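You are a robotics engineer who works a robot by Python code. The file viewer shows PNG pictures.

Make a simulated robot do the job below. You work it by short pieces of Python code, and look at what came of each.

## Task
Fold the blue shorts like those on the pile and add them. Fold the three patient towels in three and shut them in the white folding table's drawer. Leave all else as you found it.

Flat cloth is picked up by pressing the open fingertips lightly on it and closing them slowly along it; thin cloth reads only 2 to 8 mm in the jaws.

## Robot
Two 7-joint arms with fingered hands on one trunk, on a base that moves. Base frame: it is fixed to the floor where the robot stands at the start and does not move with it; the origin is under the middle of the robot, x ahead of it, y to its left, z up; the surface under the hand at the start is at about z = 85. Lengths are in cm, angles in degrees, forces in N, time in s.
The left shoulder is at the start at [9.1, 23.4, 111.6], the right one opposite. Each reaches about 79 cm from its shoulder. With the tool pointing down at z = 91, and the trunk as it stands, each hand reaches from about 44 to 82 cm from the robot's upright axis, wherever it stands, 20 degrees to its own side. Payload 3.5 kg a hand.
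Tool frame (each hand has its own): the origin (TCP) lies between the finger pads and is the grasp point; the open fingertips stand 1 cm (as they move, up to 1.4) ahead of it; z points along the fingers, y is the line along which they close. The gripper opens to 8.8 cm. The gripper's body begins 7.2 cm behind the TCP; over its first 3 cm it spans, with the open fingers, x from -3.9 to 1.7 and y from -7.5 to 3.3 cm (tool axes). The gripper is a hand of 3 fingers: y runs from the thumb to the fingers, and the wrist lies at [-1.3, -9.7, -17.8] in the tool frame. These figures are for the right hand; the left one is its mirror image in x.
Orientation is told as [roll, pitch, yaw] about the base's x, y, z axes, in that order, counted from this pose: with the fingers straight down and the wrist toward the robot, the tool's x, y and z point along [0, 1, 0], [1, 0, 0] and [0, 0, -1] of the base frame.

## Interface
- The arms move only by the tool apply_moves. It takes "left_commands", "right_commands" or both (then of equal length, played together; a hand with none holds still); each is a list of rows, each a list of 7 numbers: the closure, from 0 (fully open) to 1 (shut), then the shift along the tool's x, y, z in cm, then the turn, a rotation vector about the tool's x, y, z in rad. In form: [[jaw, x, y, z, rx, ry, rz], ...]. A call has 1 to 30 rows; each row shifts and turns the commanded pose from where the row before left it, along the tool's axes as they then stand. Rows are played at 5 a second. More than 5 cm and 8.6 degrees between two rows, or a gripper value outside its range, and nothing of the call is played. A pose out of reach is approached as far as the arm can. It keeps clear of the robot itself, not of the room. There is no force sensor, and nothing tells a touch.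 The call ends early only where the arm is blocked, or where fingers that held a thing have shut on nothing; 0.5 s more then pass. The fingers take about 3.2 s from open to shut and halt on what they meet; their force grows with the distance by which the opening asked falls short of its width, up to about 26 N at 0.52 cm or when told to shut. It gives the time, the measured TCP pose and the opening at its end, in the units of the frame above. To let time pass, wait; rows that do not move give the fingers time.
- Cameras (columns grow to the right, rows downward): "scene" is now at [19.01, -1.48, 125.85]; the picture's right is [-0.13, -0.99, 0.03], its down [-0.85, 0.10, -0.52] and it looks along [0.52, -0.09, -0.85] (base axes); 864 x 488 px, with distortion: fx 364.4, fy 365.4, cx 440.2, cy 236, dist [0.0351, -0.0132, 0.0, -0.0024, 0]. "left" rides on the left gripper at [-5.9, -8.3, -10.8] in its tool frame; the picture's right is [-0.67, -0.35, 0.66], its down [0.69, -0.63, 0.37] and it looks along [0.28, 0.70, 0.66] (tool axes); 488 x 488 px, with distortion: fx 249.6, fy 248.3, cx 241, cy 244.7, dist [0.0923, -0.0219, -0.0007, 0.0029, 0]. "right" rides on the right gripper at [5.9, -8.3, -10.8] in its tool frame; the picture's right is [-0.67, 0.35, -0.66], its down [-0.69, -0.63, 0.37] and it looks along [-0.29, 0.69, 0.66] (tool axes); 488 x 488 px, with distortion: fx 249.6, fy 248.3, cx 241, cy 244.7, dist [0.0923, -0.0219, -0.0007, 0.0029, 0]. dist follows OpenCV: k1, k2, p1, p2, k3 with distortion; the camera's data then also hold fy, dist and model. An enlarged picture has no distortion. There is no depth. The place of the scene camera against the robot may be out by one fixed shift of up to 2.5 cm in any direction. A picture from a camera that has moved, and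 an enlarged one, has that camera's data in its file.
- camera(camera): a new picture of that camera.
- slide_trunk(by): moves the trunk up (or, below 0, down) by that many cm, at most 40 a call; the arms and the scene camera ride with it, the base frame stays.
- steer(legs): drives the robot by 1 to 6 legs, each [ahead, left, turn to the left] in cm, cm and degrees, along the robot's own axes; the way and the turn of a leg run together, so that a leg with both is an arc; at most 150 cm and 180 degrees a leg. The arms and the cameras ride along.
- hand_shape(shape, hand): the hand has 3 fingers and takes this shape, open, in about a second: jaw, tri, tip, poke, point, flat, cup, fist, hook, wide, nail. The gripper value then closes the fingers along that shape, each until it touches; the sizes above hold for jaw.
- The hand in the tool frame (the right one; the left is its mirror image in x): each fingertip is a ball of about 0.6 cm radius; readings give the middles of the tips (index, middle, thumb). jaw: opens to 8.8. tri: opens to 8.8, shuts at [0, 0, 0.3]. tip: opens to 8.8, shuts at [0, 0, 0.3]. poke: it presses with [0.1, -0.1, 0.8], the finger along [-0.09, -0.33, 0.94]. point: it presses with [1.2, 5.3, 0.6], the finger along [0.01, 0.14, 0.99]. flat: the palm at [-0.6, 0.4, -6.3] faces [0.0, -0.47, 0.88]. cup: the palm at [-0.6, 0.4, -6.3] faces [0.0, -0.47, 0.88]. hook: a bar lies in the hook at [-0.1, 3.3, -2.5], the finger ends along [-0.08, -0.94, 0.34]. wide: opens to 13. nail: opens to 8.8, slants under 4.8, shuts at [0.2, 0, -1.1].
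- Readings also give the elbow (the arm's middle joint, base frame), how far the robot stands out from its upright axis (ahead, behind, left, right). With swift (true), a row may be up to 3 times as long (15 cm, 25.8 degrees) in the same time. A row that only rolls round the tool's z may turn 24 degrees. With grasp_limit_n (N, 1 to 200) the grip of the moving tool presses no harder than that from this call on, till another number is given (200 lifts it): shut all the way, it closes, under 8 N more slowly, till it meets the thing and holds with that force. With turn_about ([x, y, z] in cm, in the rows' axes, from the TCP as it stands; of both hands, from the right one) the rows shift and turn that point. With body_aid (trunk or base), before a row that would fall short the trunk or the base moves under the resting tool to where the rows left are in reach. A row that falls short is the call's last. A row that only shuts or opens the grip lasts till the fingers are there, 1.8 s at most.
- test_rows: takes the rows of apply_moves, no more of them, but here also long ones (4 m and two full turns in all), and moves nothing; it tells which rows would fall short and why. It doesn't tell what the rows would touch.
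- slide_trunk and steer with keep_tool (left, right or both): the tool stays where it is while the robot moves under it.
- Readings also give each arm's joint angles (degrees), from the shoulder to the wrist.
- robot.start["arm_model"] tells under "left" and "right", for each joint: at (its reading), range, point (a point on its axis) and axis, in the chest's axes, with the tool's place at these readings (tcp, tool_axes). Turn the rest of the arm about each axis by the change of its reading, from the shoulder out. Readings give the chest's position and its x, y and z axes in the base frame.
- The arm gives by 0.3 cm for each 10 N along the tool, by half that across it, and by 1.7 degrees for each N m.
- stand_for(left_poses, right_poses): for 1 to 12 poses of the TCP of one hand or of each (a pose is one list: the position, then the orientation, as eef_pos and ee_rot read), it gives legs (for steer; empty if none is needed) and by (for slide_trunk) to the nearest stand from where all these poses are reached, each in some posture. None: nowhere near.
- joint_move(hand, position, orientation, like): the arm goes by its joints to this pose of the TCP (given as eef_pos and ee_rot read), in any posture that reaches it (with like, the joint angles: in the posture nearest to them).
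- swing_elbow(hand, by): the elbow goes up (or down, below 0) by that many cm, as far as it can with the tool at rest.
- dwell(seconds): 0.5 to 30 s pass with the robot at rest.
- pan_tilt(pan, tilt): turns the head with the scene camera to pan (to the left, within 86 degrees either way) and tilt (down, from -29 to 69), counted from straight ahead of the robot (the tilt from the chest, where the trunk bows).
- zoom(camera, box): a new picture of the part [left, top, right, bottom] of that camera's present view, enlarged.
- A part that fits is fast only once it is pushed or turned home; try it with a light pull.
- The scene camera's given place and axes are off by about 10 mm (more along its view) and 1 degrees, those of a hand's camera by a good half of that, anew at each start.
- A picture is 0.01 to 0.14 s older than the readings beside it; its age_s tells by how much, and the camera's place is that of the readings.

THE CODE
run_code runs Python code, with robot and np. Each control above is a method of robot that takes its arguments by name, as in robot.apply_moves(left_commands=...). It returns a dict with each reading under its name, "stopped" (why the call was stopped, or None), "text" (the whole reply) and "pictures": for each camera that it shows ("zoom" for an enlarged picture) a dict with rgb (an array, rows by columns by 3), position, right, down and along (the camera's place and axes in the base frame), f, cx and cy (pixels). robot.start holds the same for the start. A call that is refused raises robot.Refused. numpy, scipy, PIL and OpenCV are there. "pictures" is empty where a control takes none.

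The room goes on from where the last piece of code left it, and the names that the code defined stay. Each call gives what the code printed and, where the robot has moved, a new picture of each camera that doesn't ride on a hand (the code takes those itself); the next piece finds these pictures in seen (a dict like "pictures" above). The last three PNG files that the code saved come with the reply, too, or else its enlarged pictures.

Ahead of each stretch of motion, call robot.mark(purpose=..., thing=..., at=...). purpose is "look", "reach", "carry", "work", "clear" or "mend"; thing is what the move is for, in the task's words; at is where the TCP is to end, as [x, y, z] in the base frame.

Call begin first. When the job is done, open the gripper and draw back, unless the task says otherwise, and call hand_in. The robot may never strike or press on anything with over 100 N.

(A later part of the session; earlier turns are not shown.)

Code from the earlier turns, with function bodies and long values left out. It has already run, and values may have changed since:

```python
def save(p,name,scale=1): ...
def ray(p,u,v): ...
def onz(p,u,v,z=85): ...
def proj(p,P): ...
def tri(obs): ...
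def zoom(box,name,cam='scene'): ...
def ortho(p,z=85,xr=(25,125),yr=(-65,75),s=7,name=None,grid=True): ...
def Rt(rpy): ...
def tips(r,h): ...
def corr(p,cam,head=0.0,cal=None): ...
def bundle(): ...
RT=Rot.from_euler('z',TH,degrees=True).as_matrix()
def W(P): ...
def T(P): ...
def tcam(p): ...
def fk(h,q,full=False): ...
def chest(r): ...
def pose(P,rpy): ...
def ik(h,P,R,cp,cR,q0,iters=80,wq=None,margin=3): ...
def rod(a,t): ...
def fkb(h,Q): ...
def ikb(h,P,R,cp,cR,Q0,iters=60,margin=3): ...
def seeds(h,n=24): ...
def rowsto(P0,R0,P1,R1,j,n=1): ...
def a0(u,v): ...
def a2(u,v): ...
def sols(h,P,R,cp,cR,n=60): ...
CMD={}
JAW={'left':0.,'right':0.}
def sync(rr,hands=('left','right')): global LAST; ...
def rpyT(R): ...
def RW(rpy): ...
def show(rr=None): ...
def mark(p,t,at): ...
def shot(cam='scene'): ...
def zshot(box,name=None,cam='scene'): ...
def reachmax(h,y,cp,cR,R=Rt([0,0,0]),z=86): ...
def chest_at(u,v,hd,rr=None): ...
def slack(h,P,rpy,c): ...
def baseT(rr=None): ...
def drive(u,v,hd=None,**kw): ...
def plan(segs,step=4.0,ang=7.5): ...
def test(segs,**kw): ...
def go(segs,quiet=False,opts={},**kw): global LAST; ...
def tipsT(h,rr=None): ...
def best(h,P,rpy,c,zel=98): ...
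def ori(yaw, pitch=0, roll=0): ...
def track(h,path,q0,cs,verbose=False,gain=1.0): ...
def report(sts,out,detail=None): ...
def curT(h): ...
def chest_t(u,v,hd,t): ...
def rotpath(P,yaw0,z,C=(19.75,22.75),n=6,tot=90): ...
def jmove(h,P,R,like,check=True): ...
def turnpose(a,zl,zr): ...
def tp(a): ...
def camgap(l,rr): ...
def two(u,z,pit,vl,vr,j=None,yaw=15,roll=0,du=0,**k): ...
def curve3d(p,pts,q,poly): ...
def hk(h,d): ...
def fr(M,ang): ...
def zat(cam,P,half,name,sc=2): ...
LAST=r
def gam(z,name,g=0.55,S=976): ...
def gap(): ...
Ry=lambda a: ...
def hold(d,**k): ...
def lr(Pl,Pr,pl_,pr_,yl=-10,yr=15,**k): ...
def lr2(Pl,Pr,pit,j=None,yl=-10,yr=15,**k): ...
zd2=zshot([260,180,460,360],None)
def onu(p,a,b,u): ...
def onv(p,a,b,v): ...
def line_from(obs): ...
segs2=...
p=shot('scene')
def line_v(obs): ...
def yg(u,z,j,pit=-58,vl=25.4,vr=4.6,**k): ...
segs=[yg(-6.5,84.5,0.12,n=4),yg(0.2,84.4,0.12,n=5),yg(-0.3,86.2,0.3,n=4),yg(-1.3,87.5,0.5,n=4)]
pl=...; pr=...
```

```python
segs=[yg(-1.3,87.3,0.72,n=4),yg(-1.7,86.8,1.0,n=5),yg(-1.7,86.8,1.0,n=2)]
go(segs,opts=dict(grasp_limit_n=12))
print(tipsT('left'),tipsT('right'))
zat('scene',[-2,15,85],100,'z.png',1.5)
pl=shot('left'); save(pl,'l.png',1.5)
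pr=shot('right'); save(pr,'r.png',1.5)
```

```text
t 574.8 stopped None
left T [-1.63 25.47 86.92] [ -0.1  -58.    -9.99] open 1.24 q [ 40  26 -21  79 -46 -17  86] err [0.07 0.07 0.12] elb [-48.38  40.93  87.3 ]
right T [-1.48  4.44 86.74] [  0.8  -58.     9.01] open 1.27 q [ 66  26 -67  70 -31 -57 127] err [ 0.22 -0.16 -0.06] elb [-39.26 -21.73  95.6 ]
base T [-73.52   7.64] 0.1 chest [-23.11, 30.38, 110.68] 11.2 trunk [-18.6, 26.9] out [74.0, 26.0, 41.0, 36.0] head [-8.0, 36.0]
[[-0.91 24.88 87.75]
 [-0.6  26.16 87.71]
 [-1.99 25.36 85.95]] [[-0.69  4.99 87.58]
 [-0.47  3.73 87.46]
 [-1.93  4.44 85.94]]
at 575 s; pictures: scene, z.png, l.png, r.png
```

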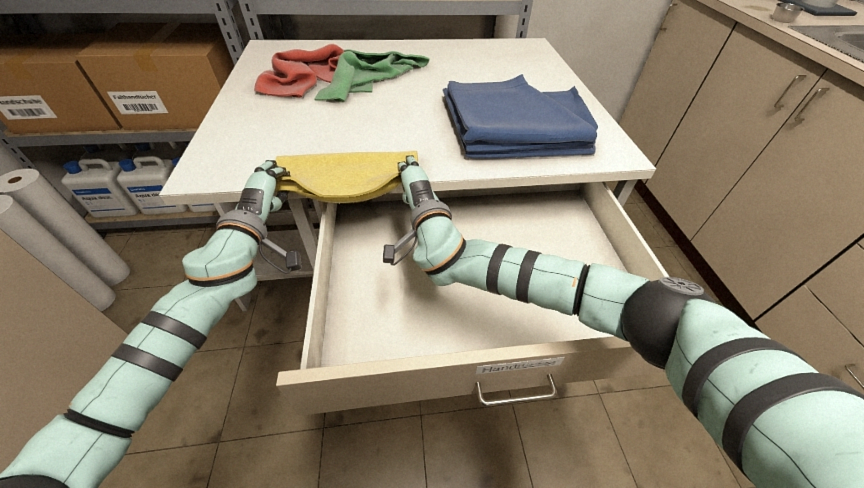

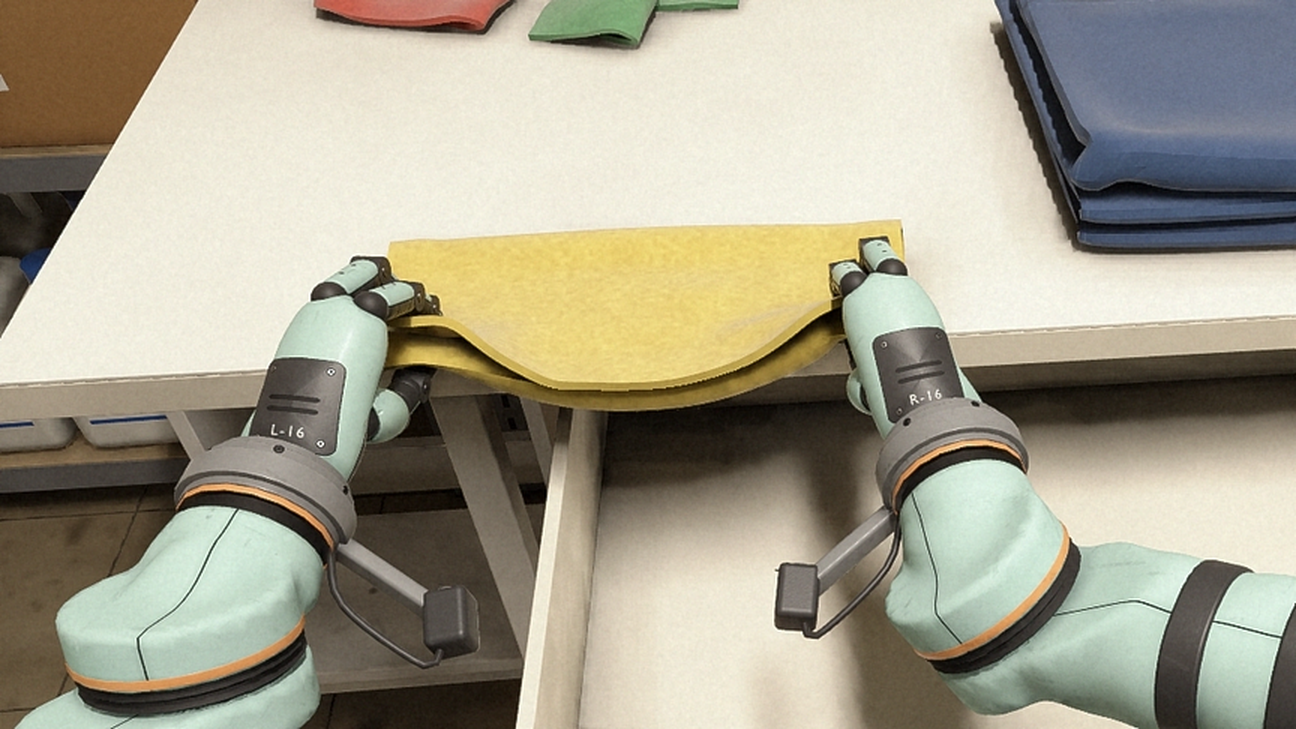

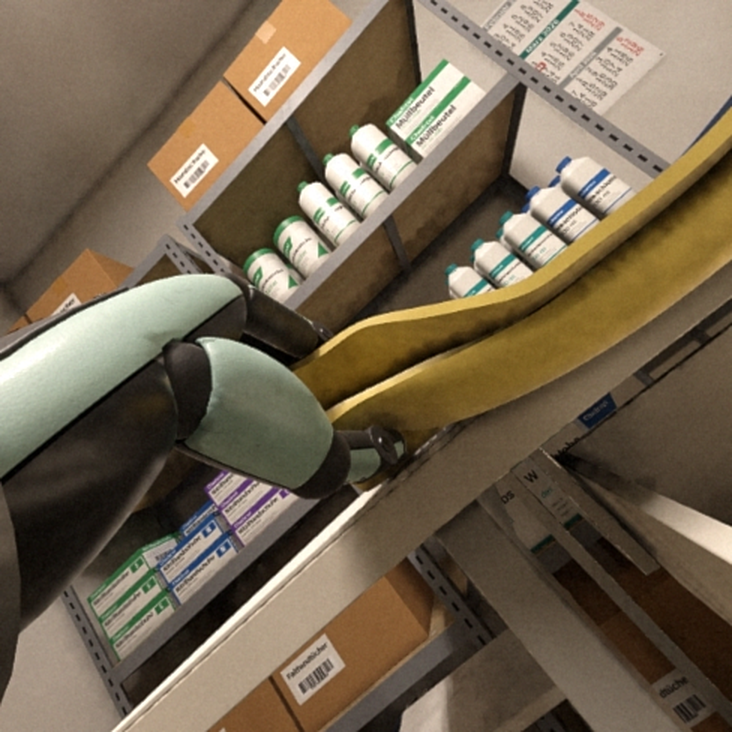

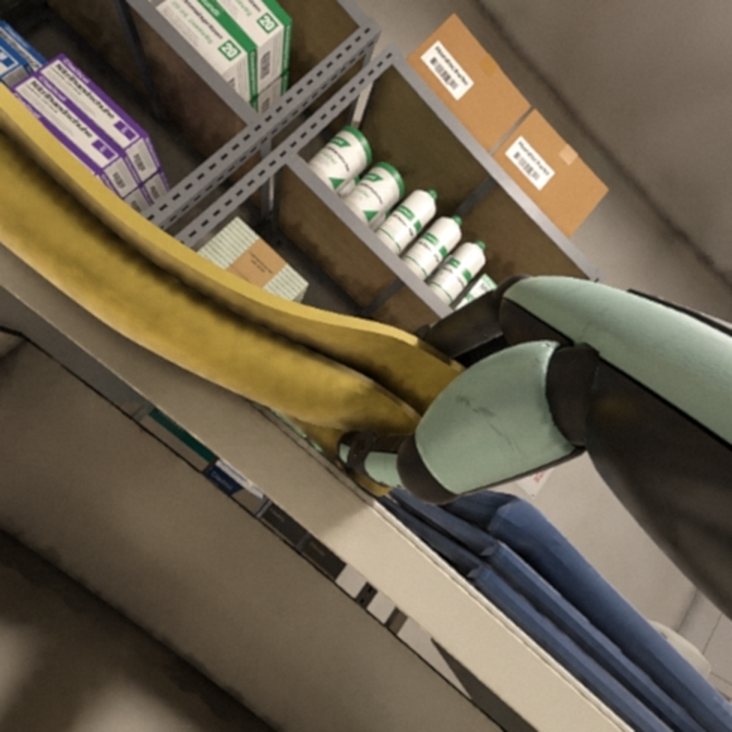

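```python
mark('carry','yellow patient towel',[-9.3,-32.4,73.8])
def yc(u,z,pit,vc,j=1.0,w=10.65,yl=-6,yr=3,**k): return dict(l=([u,vc+w,z],ori(yl,pit),j),r=([u,vc-w,z],ori(yr,pit),j),**k)
segs=[yc(-2.5,90.5,-56,15,yl=-10,yr=10,n=3),yc(-7,95,-50,13,yl=-8,yr=7,n=3),yc(-13,96,-42,0,n=6)]
if test(segs):
    go(segs,quiet=True)
    rr=drive(-68,-14.3);show(rr)
    p=shot('scene'); save(p,'s.png',1.5)
```

```text
12 rows: every row is in reach
t 580.8 stopped None
left T [ -7.47 -11.51  96.04] [ -0.1  -42.    -6.09] open 1.12 q [ 51  21 -37 111   8 -86  77] err [0. 0. 0.] elb [-38.42  14.38  89.6 ]
right T [ -7.44 -33.14  95.83] [  0.2  -42.4    2.71] open 0.78 q [ 58  63 -52 122  18 -77 104] err [0. 0. 0.] elb [-40.61 -60.6  102.5 ]
base T [-67.68 -14.62] -0.2 chest [-24.37, 7.53, 110.68] 11.1 trunk [-18.6, 26.8] out [63.0, 26.0, 36.0, 53.0] head [-8.0, 36.0]
at 581 s; pictures: scene, s.png
```

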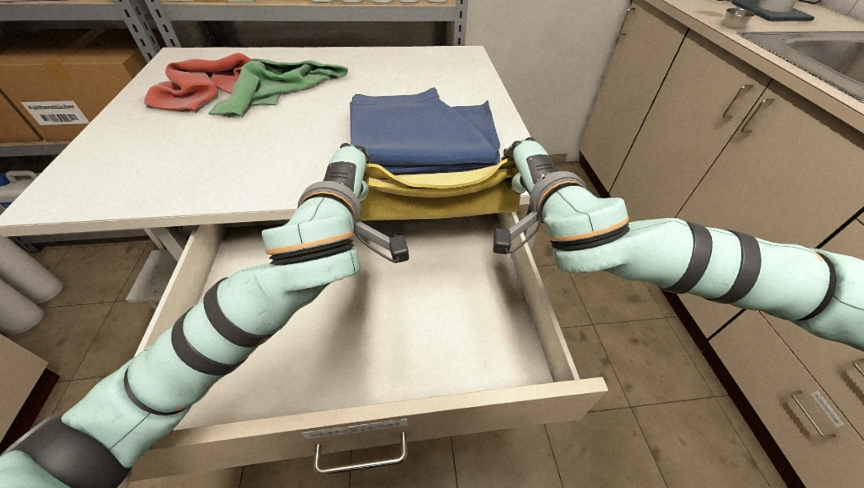

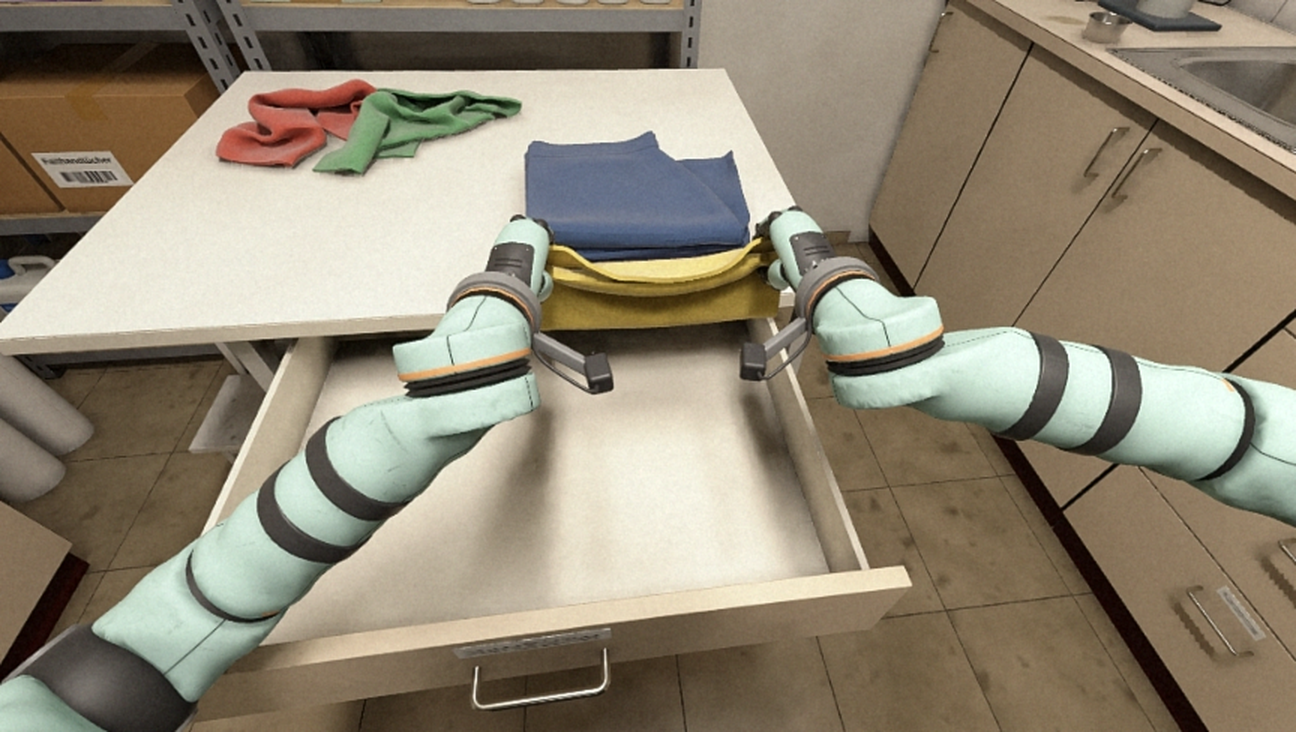

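```python
rr=robot.swing_elbow(hand='left',by=13);sync(rr);JAW['left']=JAW['right']=1.0;show(rr)
p=shot('scene')
print('right wall inner top',np.round(onz(p,857/1.5,568/1.5,79.6),1),'floor line',np.round(onz(p,831/1.5,570/1.5,71.5),1),'front inner',np.round(onz(p,600/1.5,592/1.5,81.5),1),'table edge',np.round(onz(p,300/1.5,322/1.5,85),1))
pl=shot('left'); save(pl,'l.png',1.5)
pr=shot('right'); save(pr,'r.png',1.5)
zat('scene',[-7,-22,93],100,'z.png',1.5)
def fkpts(h,q,c):
    p_,Rm,pts,_=fkb(h,np.array([q],float));return T((c[1]@pts[0].T).T+c[0])
def chk(segs):
    for h in ('left','right'):
        ss=[s[h[0]] for s in segs if h[0] in s]
        if not ss: continue
        path=[(T(CMD[h][0]),RT.T@CMD[h][1])]
        for s in ss: path.append((path[-1][0] if s[0] is None else s[0],path[-1][1] if s[1] is None else s[1]))
        c=chest(LAST);out=track(h,path,LAST[h+' joint angles' if h+' joint angles' in LAST else h+'_joint angles'],[c],gain=0.3)
        for o,pp in zip(out,path):
            pts=fkpts(h,o[2][0],c);print(h[0],np.round(pp[0],1),'e%.1f m%d'%(o[0][0],o[1][0]),'elb',np.round(pts[3]),'wr',np.round(pts[5]))
lay=[yc(-7,87,-42,-22,n=4),yc(-4,82.7,-40,-22,n=3),yc(-4.4,80,-37,-22,n=2),yc(-6,77.3,-32,-22,n=2),yc(-8.3,75,-27,-22,n=2),yc(-9.3,73.8,-25,-22,n=2)]
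chk(lay);test(lay)
```

```text
t 582.3 stopped None
left T [ -7.42 -11.48  96.06] [ -0.1  -42.2   -6.09] open 1.12 q [ 76  41 -68 112  24 -94 115] err [0. 0. 0.] elb [-32.23  20.13 103.1 ]
right T [ -7.42 -33.11  95.84] [  0.2  -42.4    2.71] open 0.78 q [ 58  62 -52 121  18 -77 104] err [0. 0. 0.] elb [-40.64 -60.51 102.5 ]
base T [-67.69 -14.61] -0.2 chest [-24.35, 7.54, 110.74] 11.1 trunk [-18.6, 26.8] out [63.0, 26.0, 40.0, 53.0] head [-8.0, 36.0]
right wall inner top [-32.3 -37.9  79.6] floor line [-29.4 -38.7  71.5] front inner [-32.4 -14.7  81.5] table edge [-0.5 16.5 85. ]
l [ -7.4 -11.5  96.1] e0.0 m32 elb [-32.  20. 103.] wr [-26.  -8. 103.]
l [ -7.  -11.4  87. ] e0.0 m35 elb [-33.  19.  99.] wr [-26.  -8.  94.]
l [ -4.  -11.4  82.7] e0.0 m45 elb [-33.  17.  98.] wr [-23.  -8.  90.]
l [ -4.4 -11.4  80. ] e0.0 m50 elb [-33.  17.  97.] wr [-23.  -8.  88.]
l [ -6.  -11.4  77.3] e0.0 m51 elb [-34.  17.  97.] wr [-23.  -8.  87.]
l [ -8.3 -11.4  75. ] e0.0 m53 elb [-34.  17.  96.] wr [-25.  -8.  86.]
l [ -9.3 -11.4  73.8] e0.0 m53 elb [-35.  17.  95.] wr [-25.  -8.  86.]
r [ -7.4 -33.1  95.8] e0.0 m23 elb [-40. -60. 102.] wr [-26. -35. 102.]
r [ -7.  -32.6  87. ] e0.0 m25 elb [-41. -59.  98.] wr [-26. -35.  94.]
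r [ -4.  -32.6  82.7] e0.0 m36 elb [-40. -57.  97.] wr [-23. -35.  90.]
r [ -4.4 -32.6  80. ] e0.0 m45 elb [-40. -56.  96.] wr [-23. -35.  88.]
r [ -6.  -32.6  77.3] e0.0 m46 elb [-41. -57.  95.] wr [-24. -35.  87.]
r [ -8.3 -32.6  75. ] e0.0 m44 elb [-41. -57.  95.] wr [-25. -35.  86.]
r [ -9.3 -32.6  73.8] e0.0 m44 elb [-41. -57.  95.] wr [-26. -35.  86.]
15 rows: every row is in reach
at 583 s; pictures: scene, l.png, r.png, z.png
```

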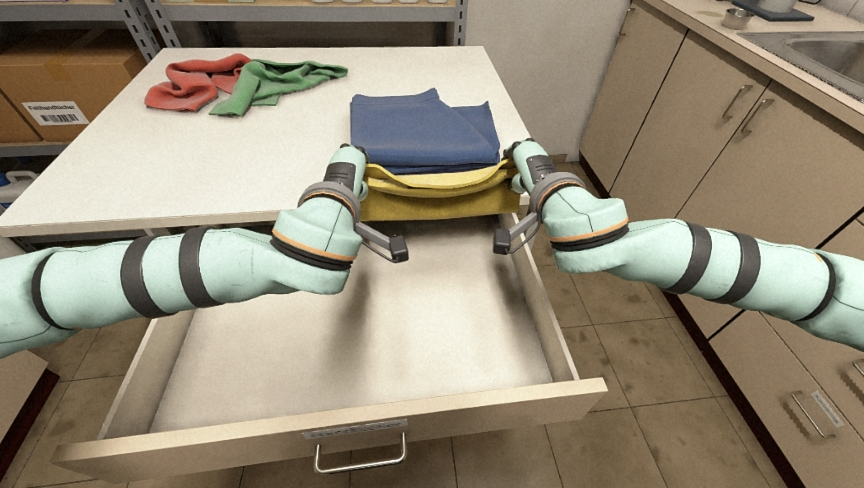

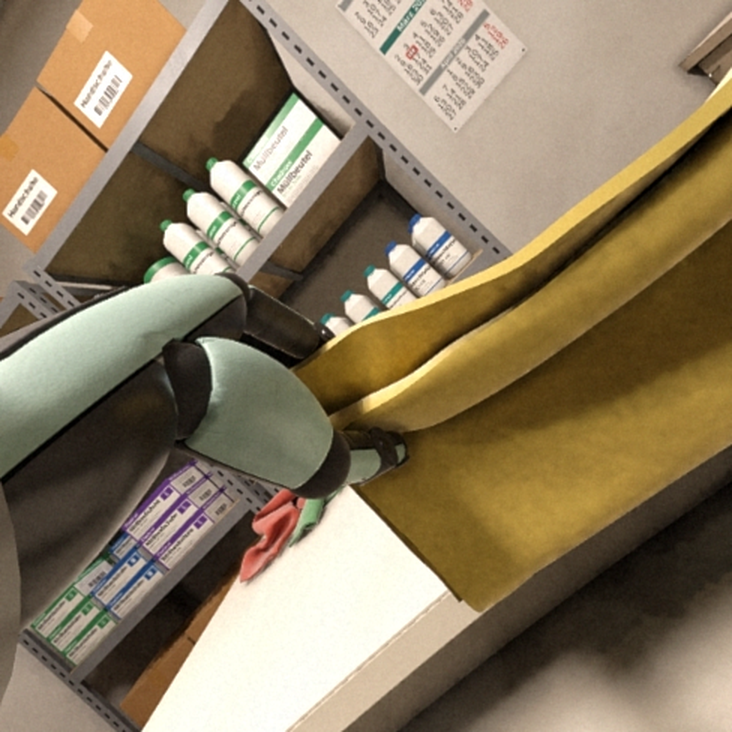

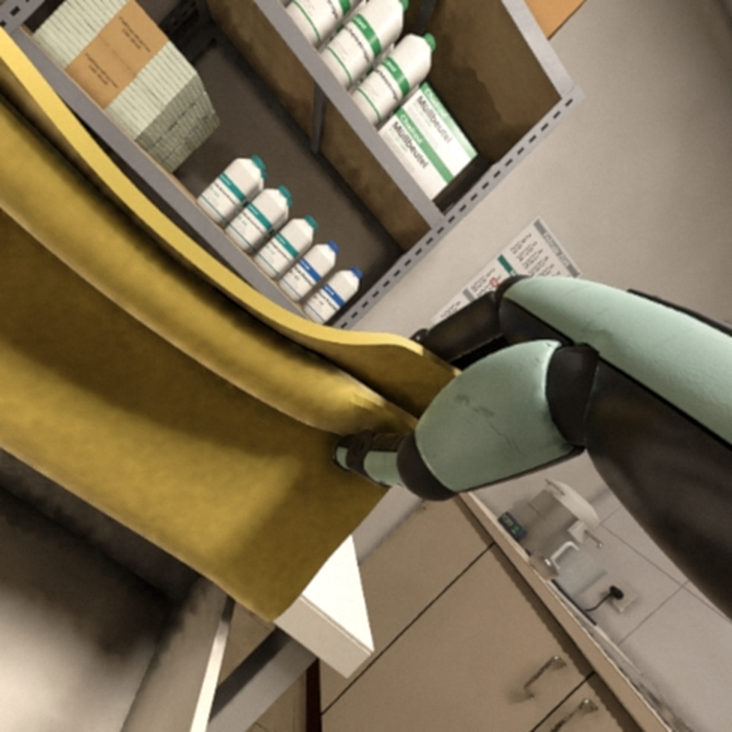

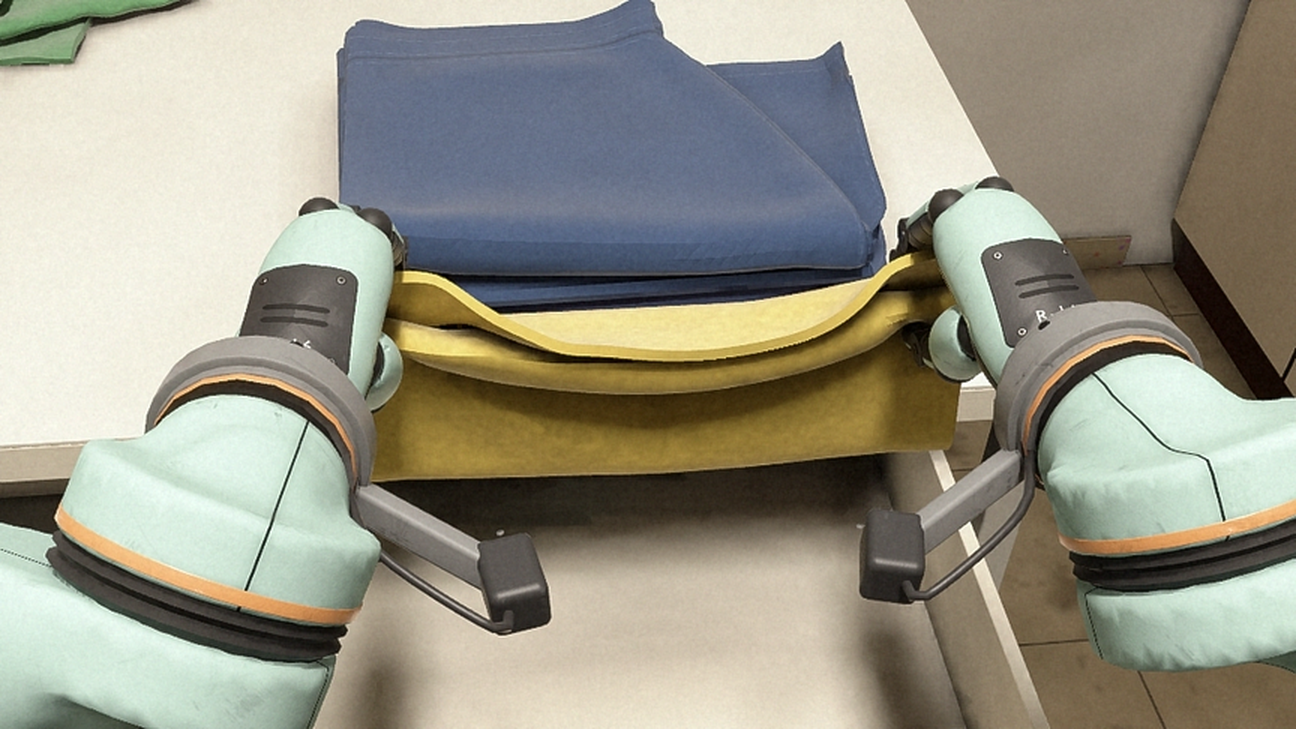

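```python
k=dict(yl=-8,yr=-2)
lay=[yc(-7,87,-40,-21.7,n=4,**k),yc(-3.8,82.7,-36,-21.5,n=3,**k),yc(-4,80,-31,-21.5,n=3,**k)]
lay2=[yc(-5.6,77.4,-26,-21.5,n=3,**k),yc(-7.7,75.3,-21,-21.5,n=3,**k),yc(-8.9,74.2,-19,-21.5,n=2,**k)]
print(camgap((np.array([-8.9,-10.85,74.2]),ori(-8,-19)),(np.array([-8.9,-32.15,74.2]),ori(-2,-19))))
if test(lay+lay2):
    go(lay)
    pl=shot('left'); save(pl,'l.png',1.5)
    pr=shot('right'); save(pr,'r.png',1.5)
    zat('scene',[-7,-22,76],110,'z.png',1.5)
```

```text
10.287444998239712
18 rows: every row is in reach
t 585.1 stopped None
left T [ -4.14 -10.9   79.98] [  0.1  -30.8   -7.89] open 1.05 q [ 71  35 -79  90  14 -71 115] err [-0.14 -0.05 -0.02] elb [-32.89  17.83  99.1 ]
right T [ -4.07 -32.15  80.02] [ -0.2  -30.9   -1.79] open 0.65 q [ 55  48 -61  98  11 -70 106] err [-0.07  0.    0.02] elb [-38.88 -55.27  96.2 ]
base T [-67.69 -14.61] -0.2 chest [-24.32, 7.56, 110.7] 11.1 trunk [-18.6, 26.8] out [67.0, 26.0, 39.0, 48.0] head [-8.0, 36.0]
at 585 s; pictures: scene, l.png, r.png, z.png
```

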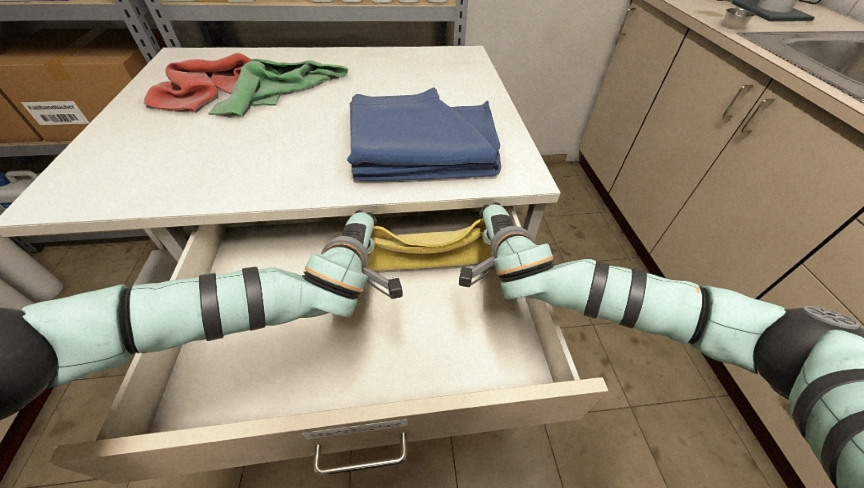

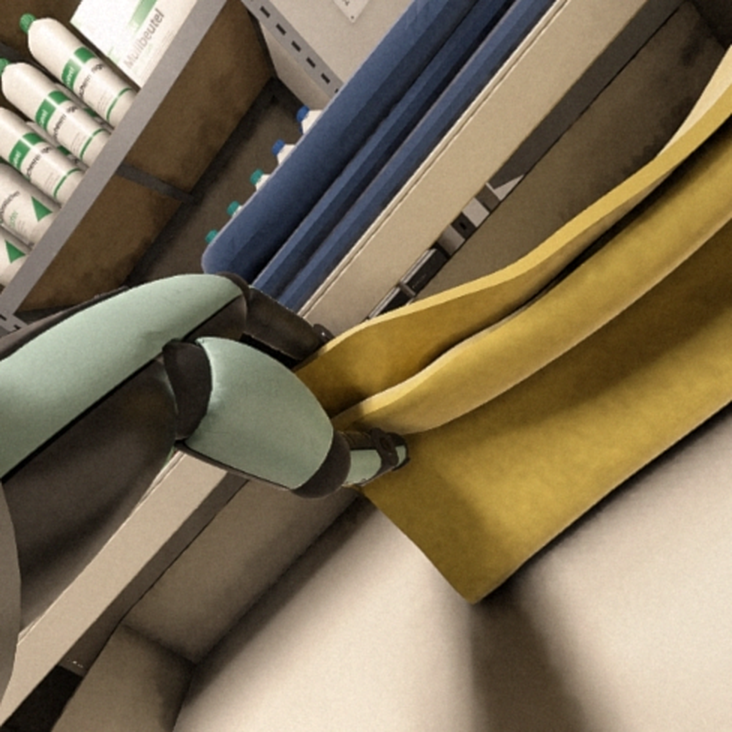

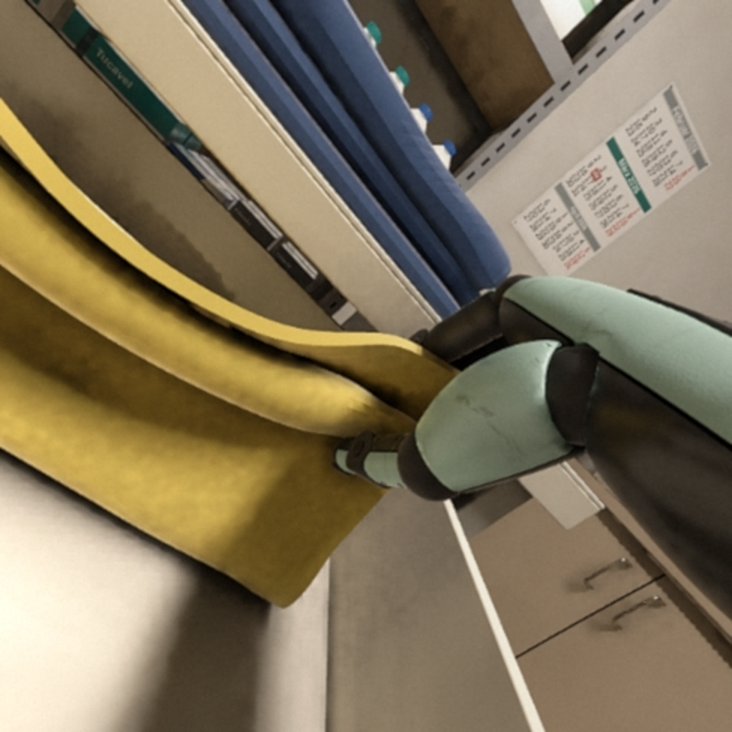

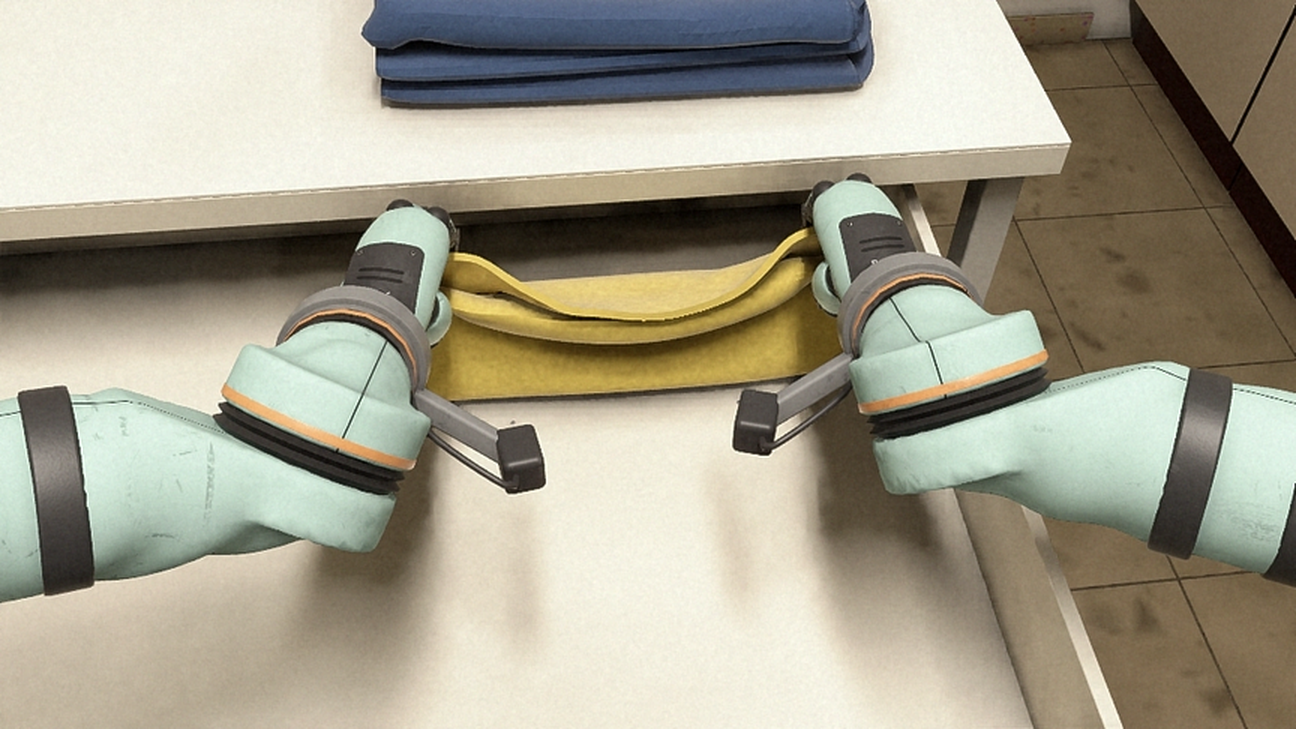

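```python
zz=zat('scene',[-7,-22,76],110,'z.png',1.5)
print('fold',line_v([(pl,500/1.5,582/1.5),(zz,500/1.5,399/1.5)]),line_v([(pr,240/1.5,580/1.5),(zz,760/1.5,381/1.5)]))
lay2=[yc(-6.2,78.3,-27,-21.5,n=2,**k),yc(-8.4,76.0,-23,-21.5,n=2,**k),yc(-9.9,74.0,-20,-21.5,n=3,**k)]
go(lay2)
pl=shot('left'); save(pl,'l.png',1.5)
pr=shot('right'); save(pr,'r.png',1.5)
zat('scene',[-7,-22,76],110,'z.png',1.5)
```

```text
fold [-8.03 75.43] [-9.41 76.92]
t 587.0 stopped None
left T [ -9.98 -10.84  74.06] [  0.   -20.    -7.79] open 1.02 q [ 67  34 -81  94  22 -75 114] err [-0.08  0.01  0.06] elb [-33.95  18.24  97.1 ]
right T [ -9.93 -32.11  74.14] [ -0.1  -20.1   -1.89] open 0.65 q [ 50  48 -63 102  18 -73 105] err [-0.03  0.04  0.14] elb [-40.71 -56.14  94.8 ]
base T [-67.69 -14.61] -0.2 chest [-24.39, 7.58, 110.68] 11.1 trunk [-18.6, 26.8] out [62.0, 26.0, 39.0, 48.0] head [-8.0, 36.0]
at 587 s; pictures: scene, l.png, r.png, z.png
```

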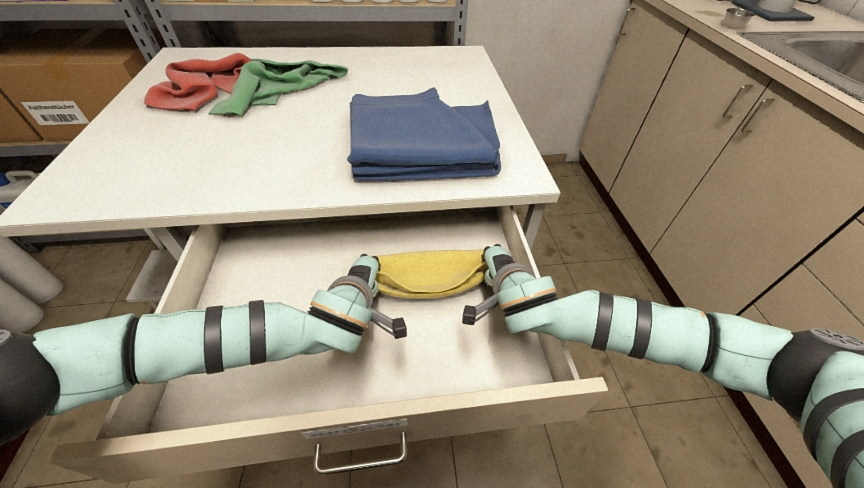

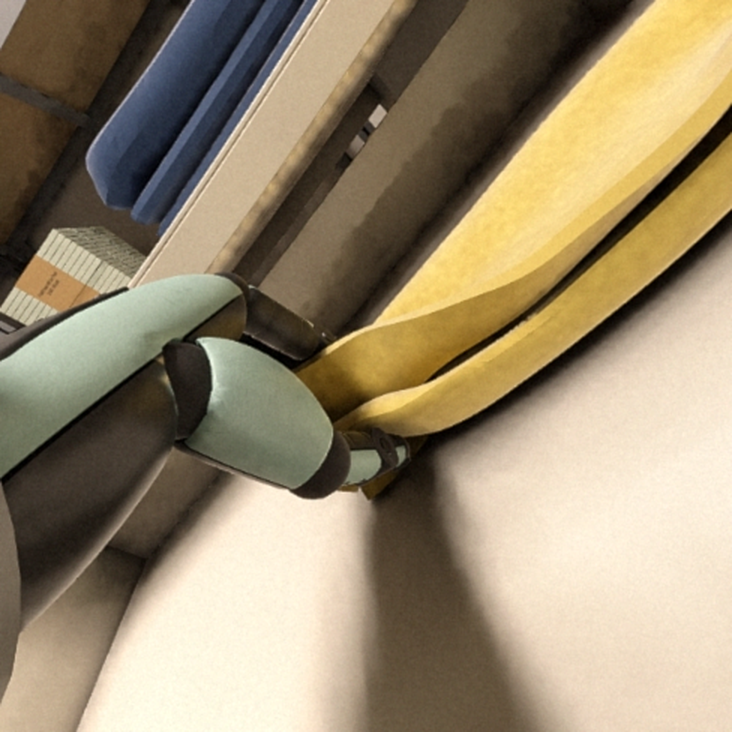

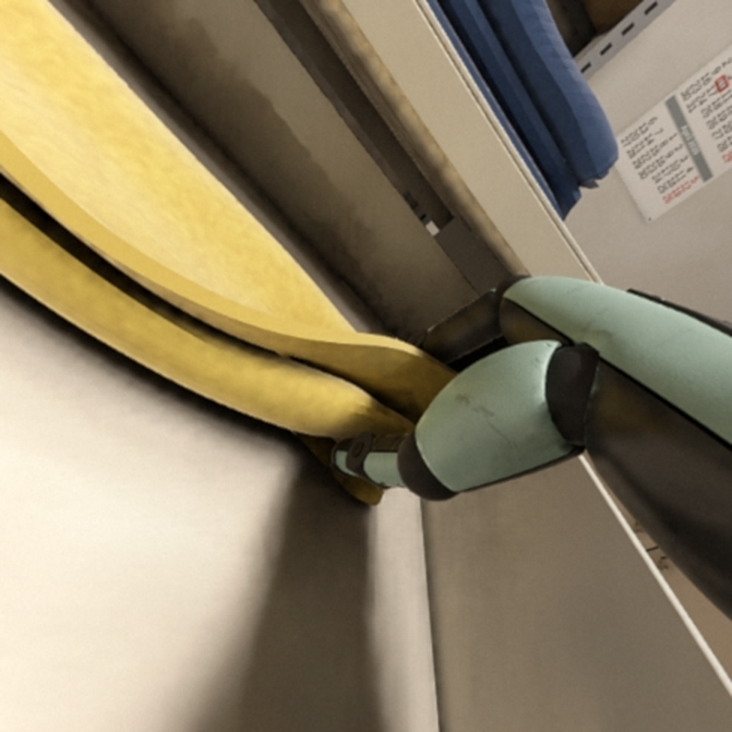

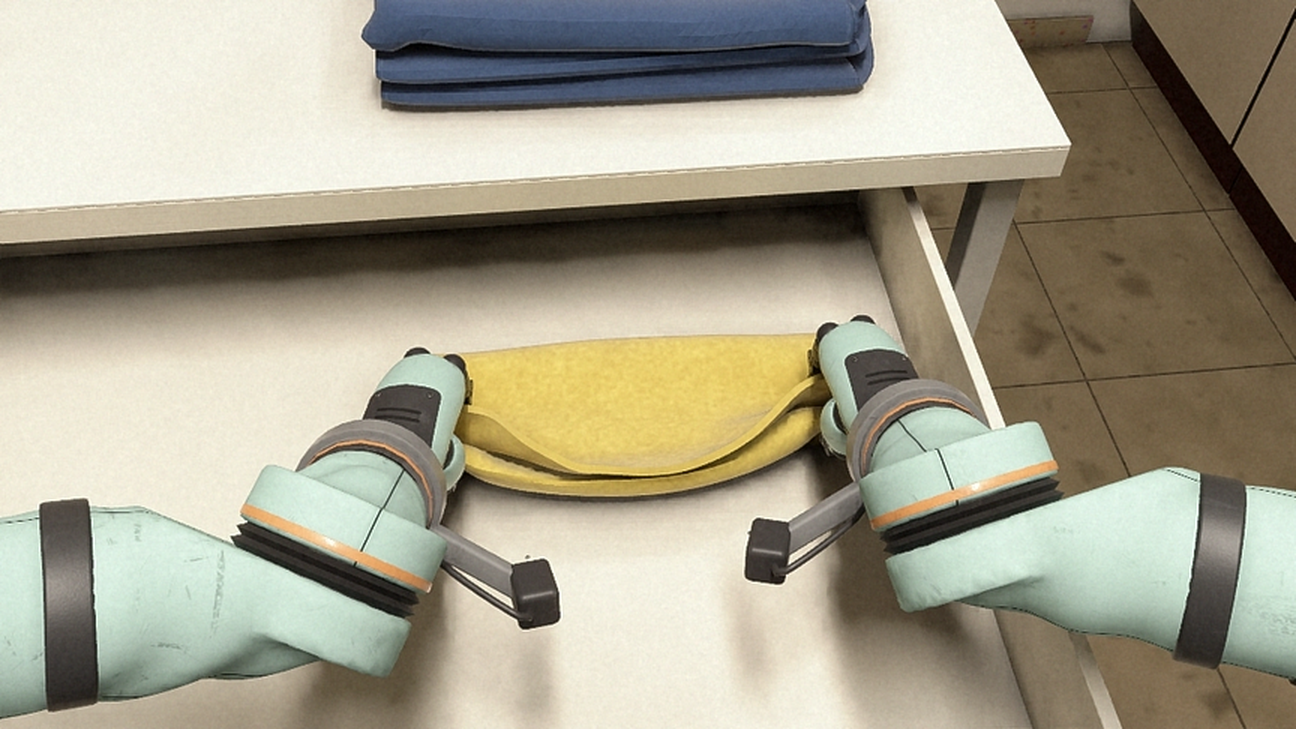

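```python
mark('clear','yellow patient towel',[-12,-32.2,76.5])
rel=[yc(-10.2,74.2,-18,-21.5,j=0.55,n=6,**k),yc(-12.2,74.2,-13,-21.5,j=0.3,n=5,**k),yc(-12.5,76.5,-12,-21.5,j=0.3,n=2,**k)]
if test(rel): go(rel)
pl=shot('left'); save(pl,'l.png',1.5)
pr=shot('right'); save(pr,'r.png',1.5)
zz=zat('scene',[-7,-22,76],110,'z.png',1.5)
```

```text
13 rows: every row is in reach
t 590.1 stopped None
left T [-12.68 -10.91  76.47] [  0.1  -11.9   -7.89] open 6.11 q [ 70  37 -79 101  38 -82 111] err [-0.18 -0.06 -0.03] elb [-33.27  19.08  99.1 ]
right T [-12.61 -32.15  76.5 ] [  0.1  -12.1   -1.89] open 6.11 q [ 52  52 -62 110  35 -80 103] err [-0.11  0.    0.  ] elb [-40.4  -57.51  97.  ]
base T [-67.69 -14.61] -0.2 chest [-24.35, 7.55, 110.68] 11.1 trunk [-18.6, 26.8] out [61.0, 26.0, 40.0, 49.0] head [-8.0, 36.0]
at 590 s; pictures: scene, l.png, r.png, z.png
```

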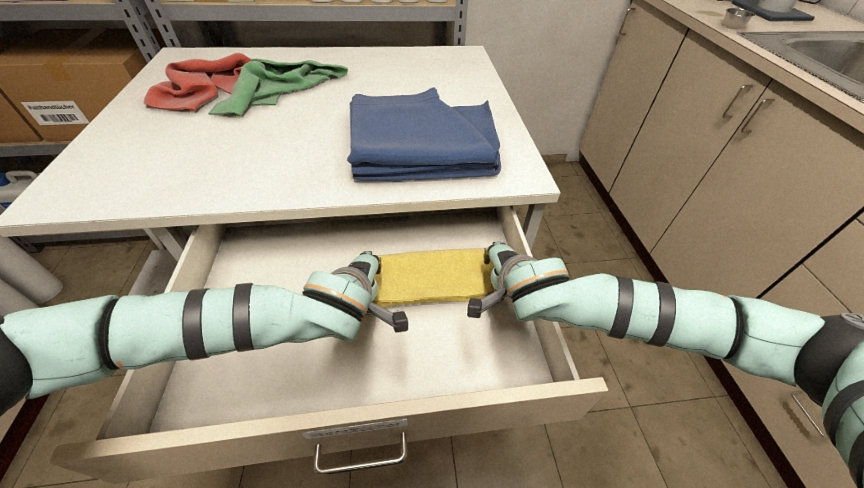

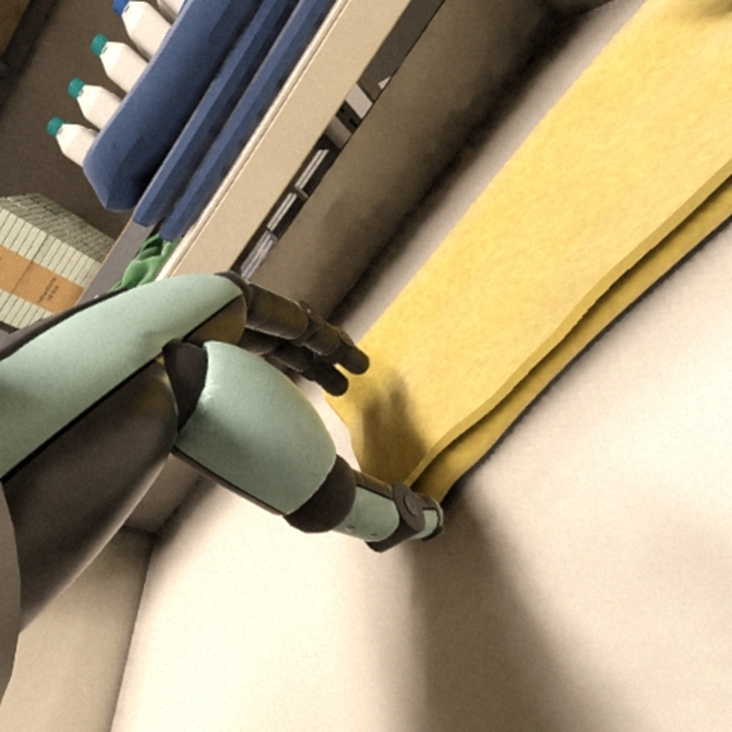

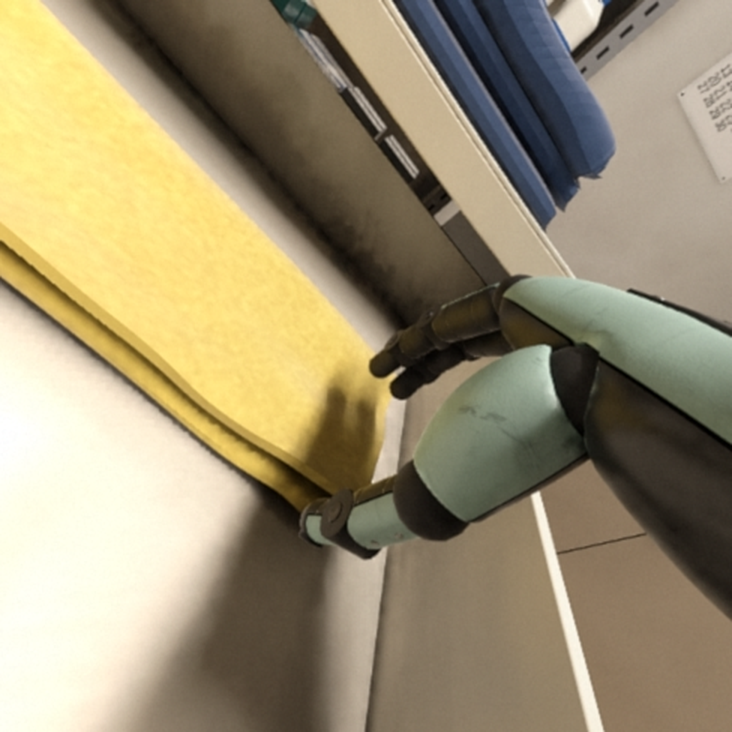

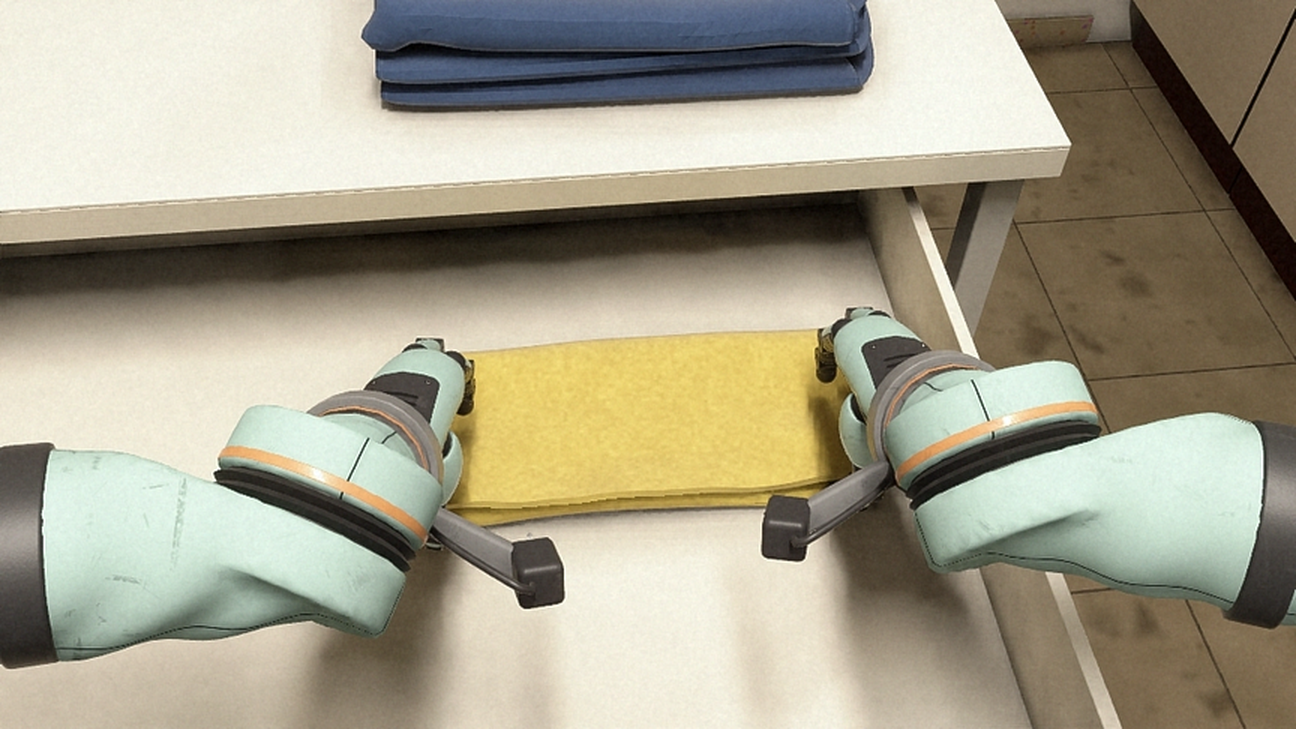

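```python
print('floor/right wall',line_from([(pr,366/1.5,725/1.5),(pr,381/1.5,570/1.5),(zz,1028/1.5,725/1.5),(zz,880/1.5,275/1.5)]))
print('floor/left wall',line_from([(pl,112/1.5,728/1.5),(pl,153/1.5,545/1.5),(p,228/1.5,645/1.5),(p,330/1.5,360/1.5)]))
print('back left corner',tri([(pl,155/1.5,534/1.5),(p,337/1.5,344/1.5)]))
for zf in (71,71.5):
    print([np.round(onz(zz,a/1.5,b/1.5,zf+dz),1) for a,b,dz in [(490,526,0.3),(760,506,0.3),(490,350,1.4),(800,329,1.4),(500,503,1.6),(780,484,1.6)]])
    print([np.round(onz(q,a/1.5,b/1.5,zf+1.2),1) for q,a,b in [(pl,328,396),(pr,392,385)]])
```

```text
floor/right wall [-37.97  72.45]
floor/left wall [20.16 71.45]
back left corner (array([ 9.99, 20.25, 71.38]), [np.float64(0.38587817571707494), np.float64(0.38587817571707134)])
[array([-13.3, -12.6,  71.3]), array([-13.6, -27.5,  71.3]), array([ -1.7, -13. ,  72.4]), array([ -2. , -32. ,  72.4]), array([-12.7, -13.3,  72.6]), array([-13.1, -28.6,  72.6])]
[array([-0.7, -6.9, 72.2]), array([ -1.2, -36.7,  72.2])]
[array([-13.6, -12.6,  71.8]), array([-13.9, -27.4,  71.8]), array([ -2.2, -13. ,  72.9]), array([ -2.4, -31.8,  72.9]), array([-13. , -13.3,  73.1]), array([-13.5, -28.5,  73.1])]
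[array([-1.5, -7.3, 72.7]), array([ -2.1, -36.3,  72.7])]
at 590 s; pictures: none, as the robot has not moved
```

```python
mark('carry','yellow patient towel',[-3,-31.8,73.7])
k=dict(yl=-8,yr=-2,w=10.0)
s1=[yc(-10.2,75.6,-16,-21.7,j=0.85,n=8,**k),yc(-10,73.7,-18,-21.7,j=0.88,n=3,**k)]
s2=[yc(-3.1,73.7,-21,-22.2,j=0.88,n=6,**k)]
if test(s1+s2):
    go(s1)
    print(tipsT('left'),tipsT('right'))
    pr=shot('right'); save(pr,'r.png',1.5)
    pl=shot('left'); save(pl,'l.png',1.5)
```

```text
17 rows: every row is in reach
t 592.7 stopped None
left T [-10.16 -11.75  73.71] [  0.2  -17.8   -7.99] open 1.05 q [ 69  33 -82  92  26 -75 113] err [-0.16 -0.05  0.01] elb [-33.54  17.22  97.3 ]
right T [-10.09 -31.59  73.94] [  0.   -17.9   -1.79] open 1.02 q [ 51  48 -63 102  22 -74 104] err [-0.09  0.11  0.24] elb [-40.41 -55.74  94.7 ]
base T [-67.69 -14.61] -0.2 chest [-24.43, 7.61, 110.64] 11.1 trunk [-18.6, 26.8] out [62.0, 26.0, 38.0, 48.0] head [-8.0, 36.0]
[[ -9.76 -12.27  73.65]
 [ -9.11 -11.03  73.85]
 [-10.39 -11.71  73.8 ]] [[ -9.55 -31.16  73.89]
 [ -9.19 -32.56  74.06]
 [-10.48 -31.59  73.85]]
at 593 s; pictures: scene, r.png, l.png
```

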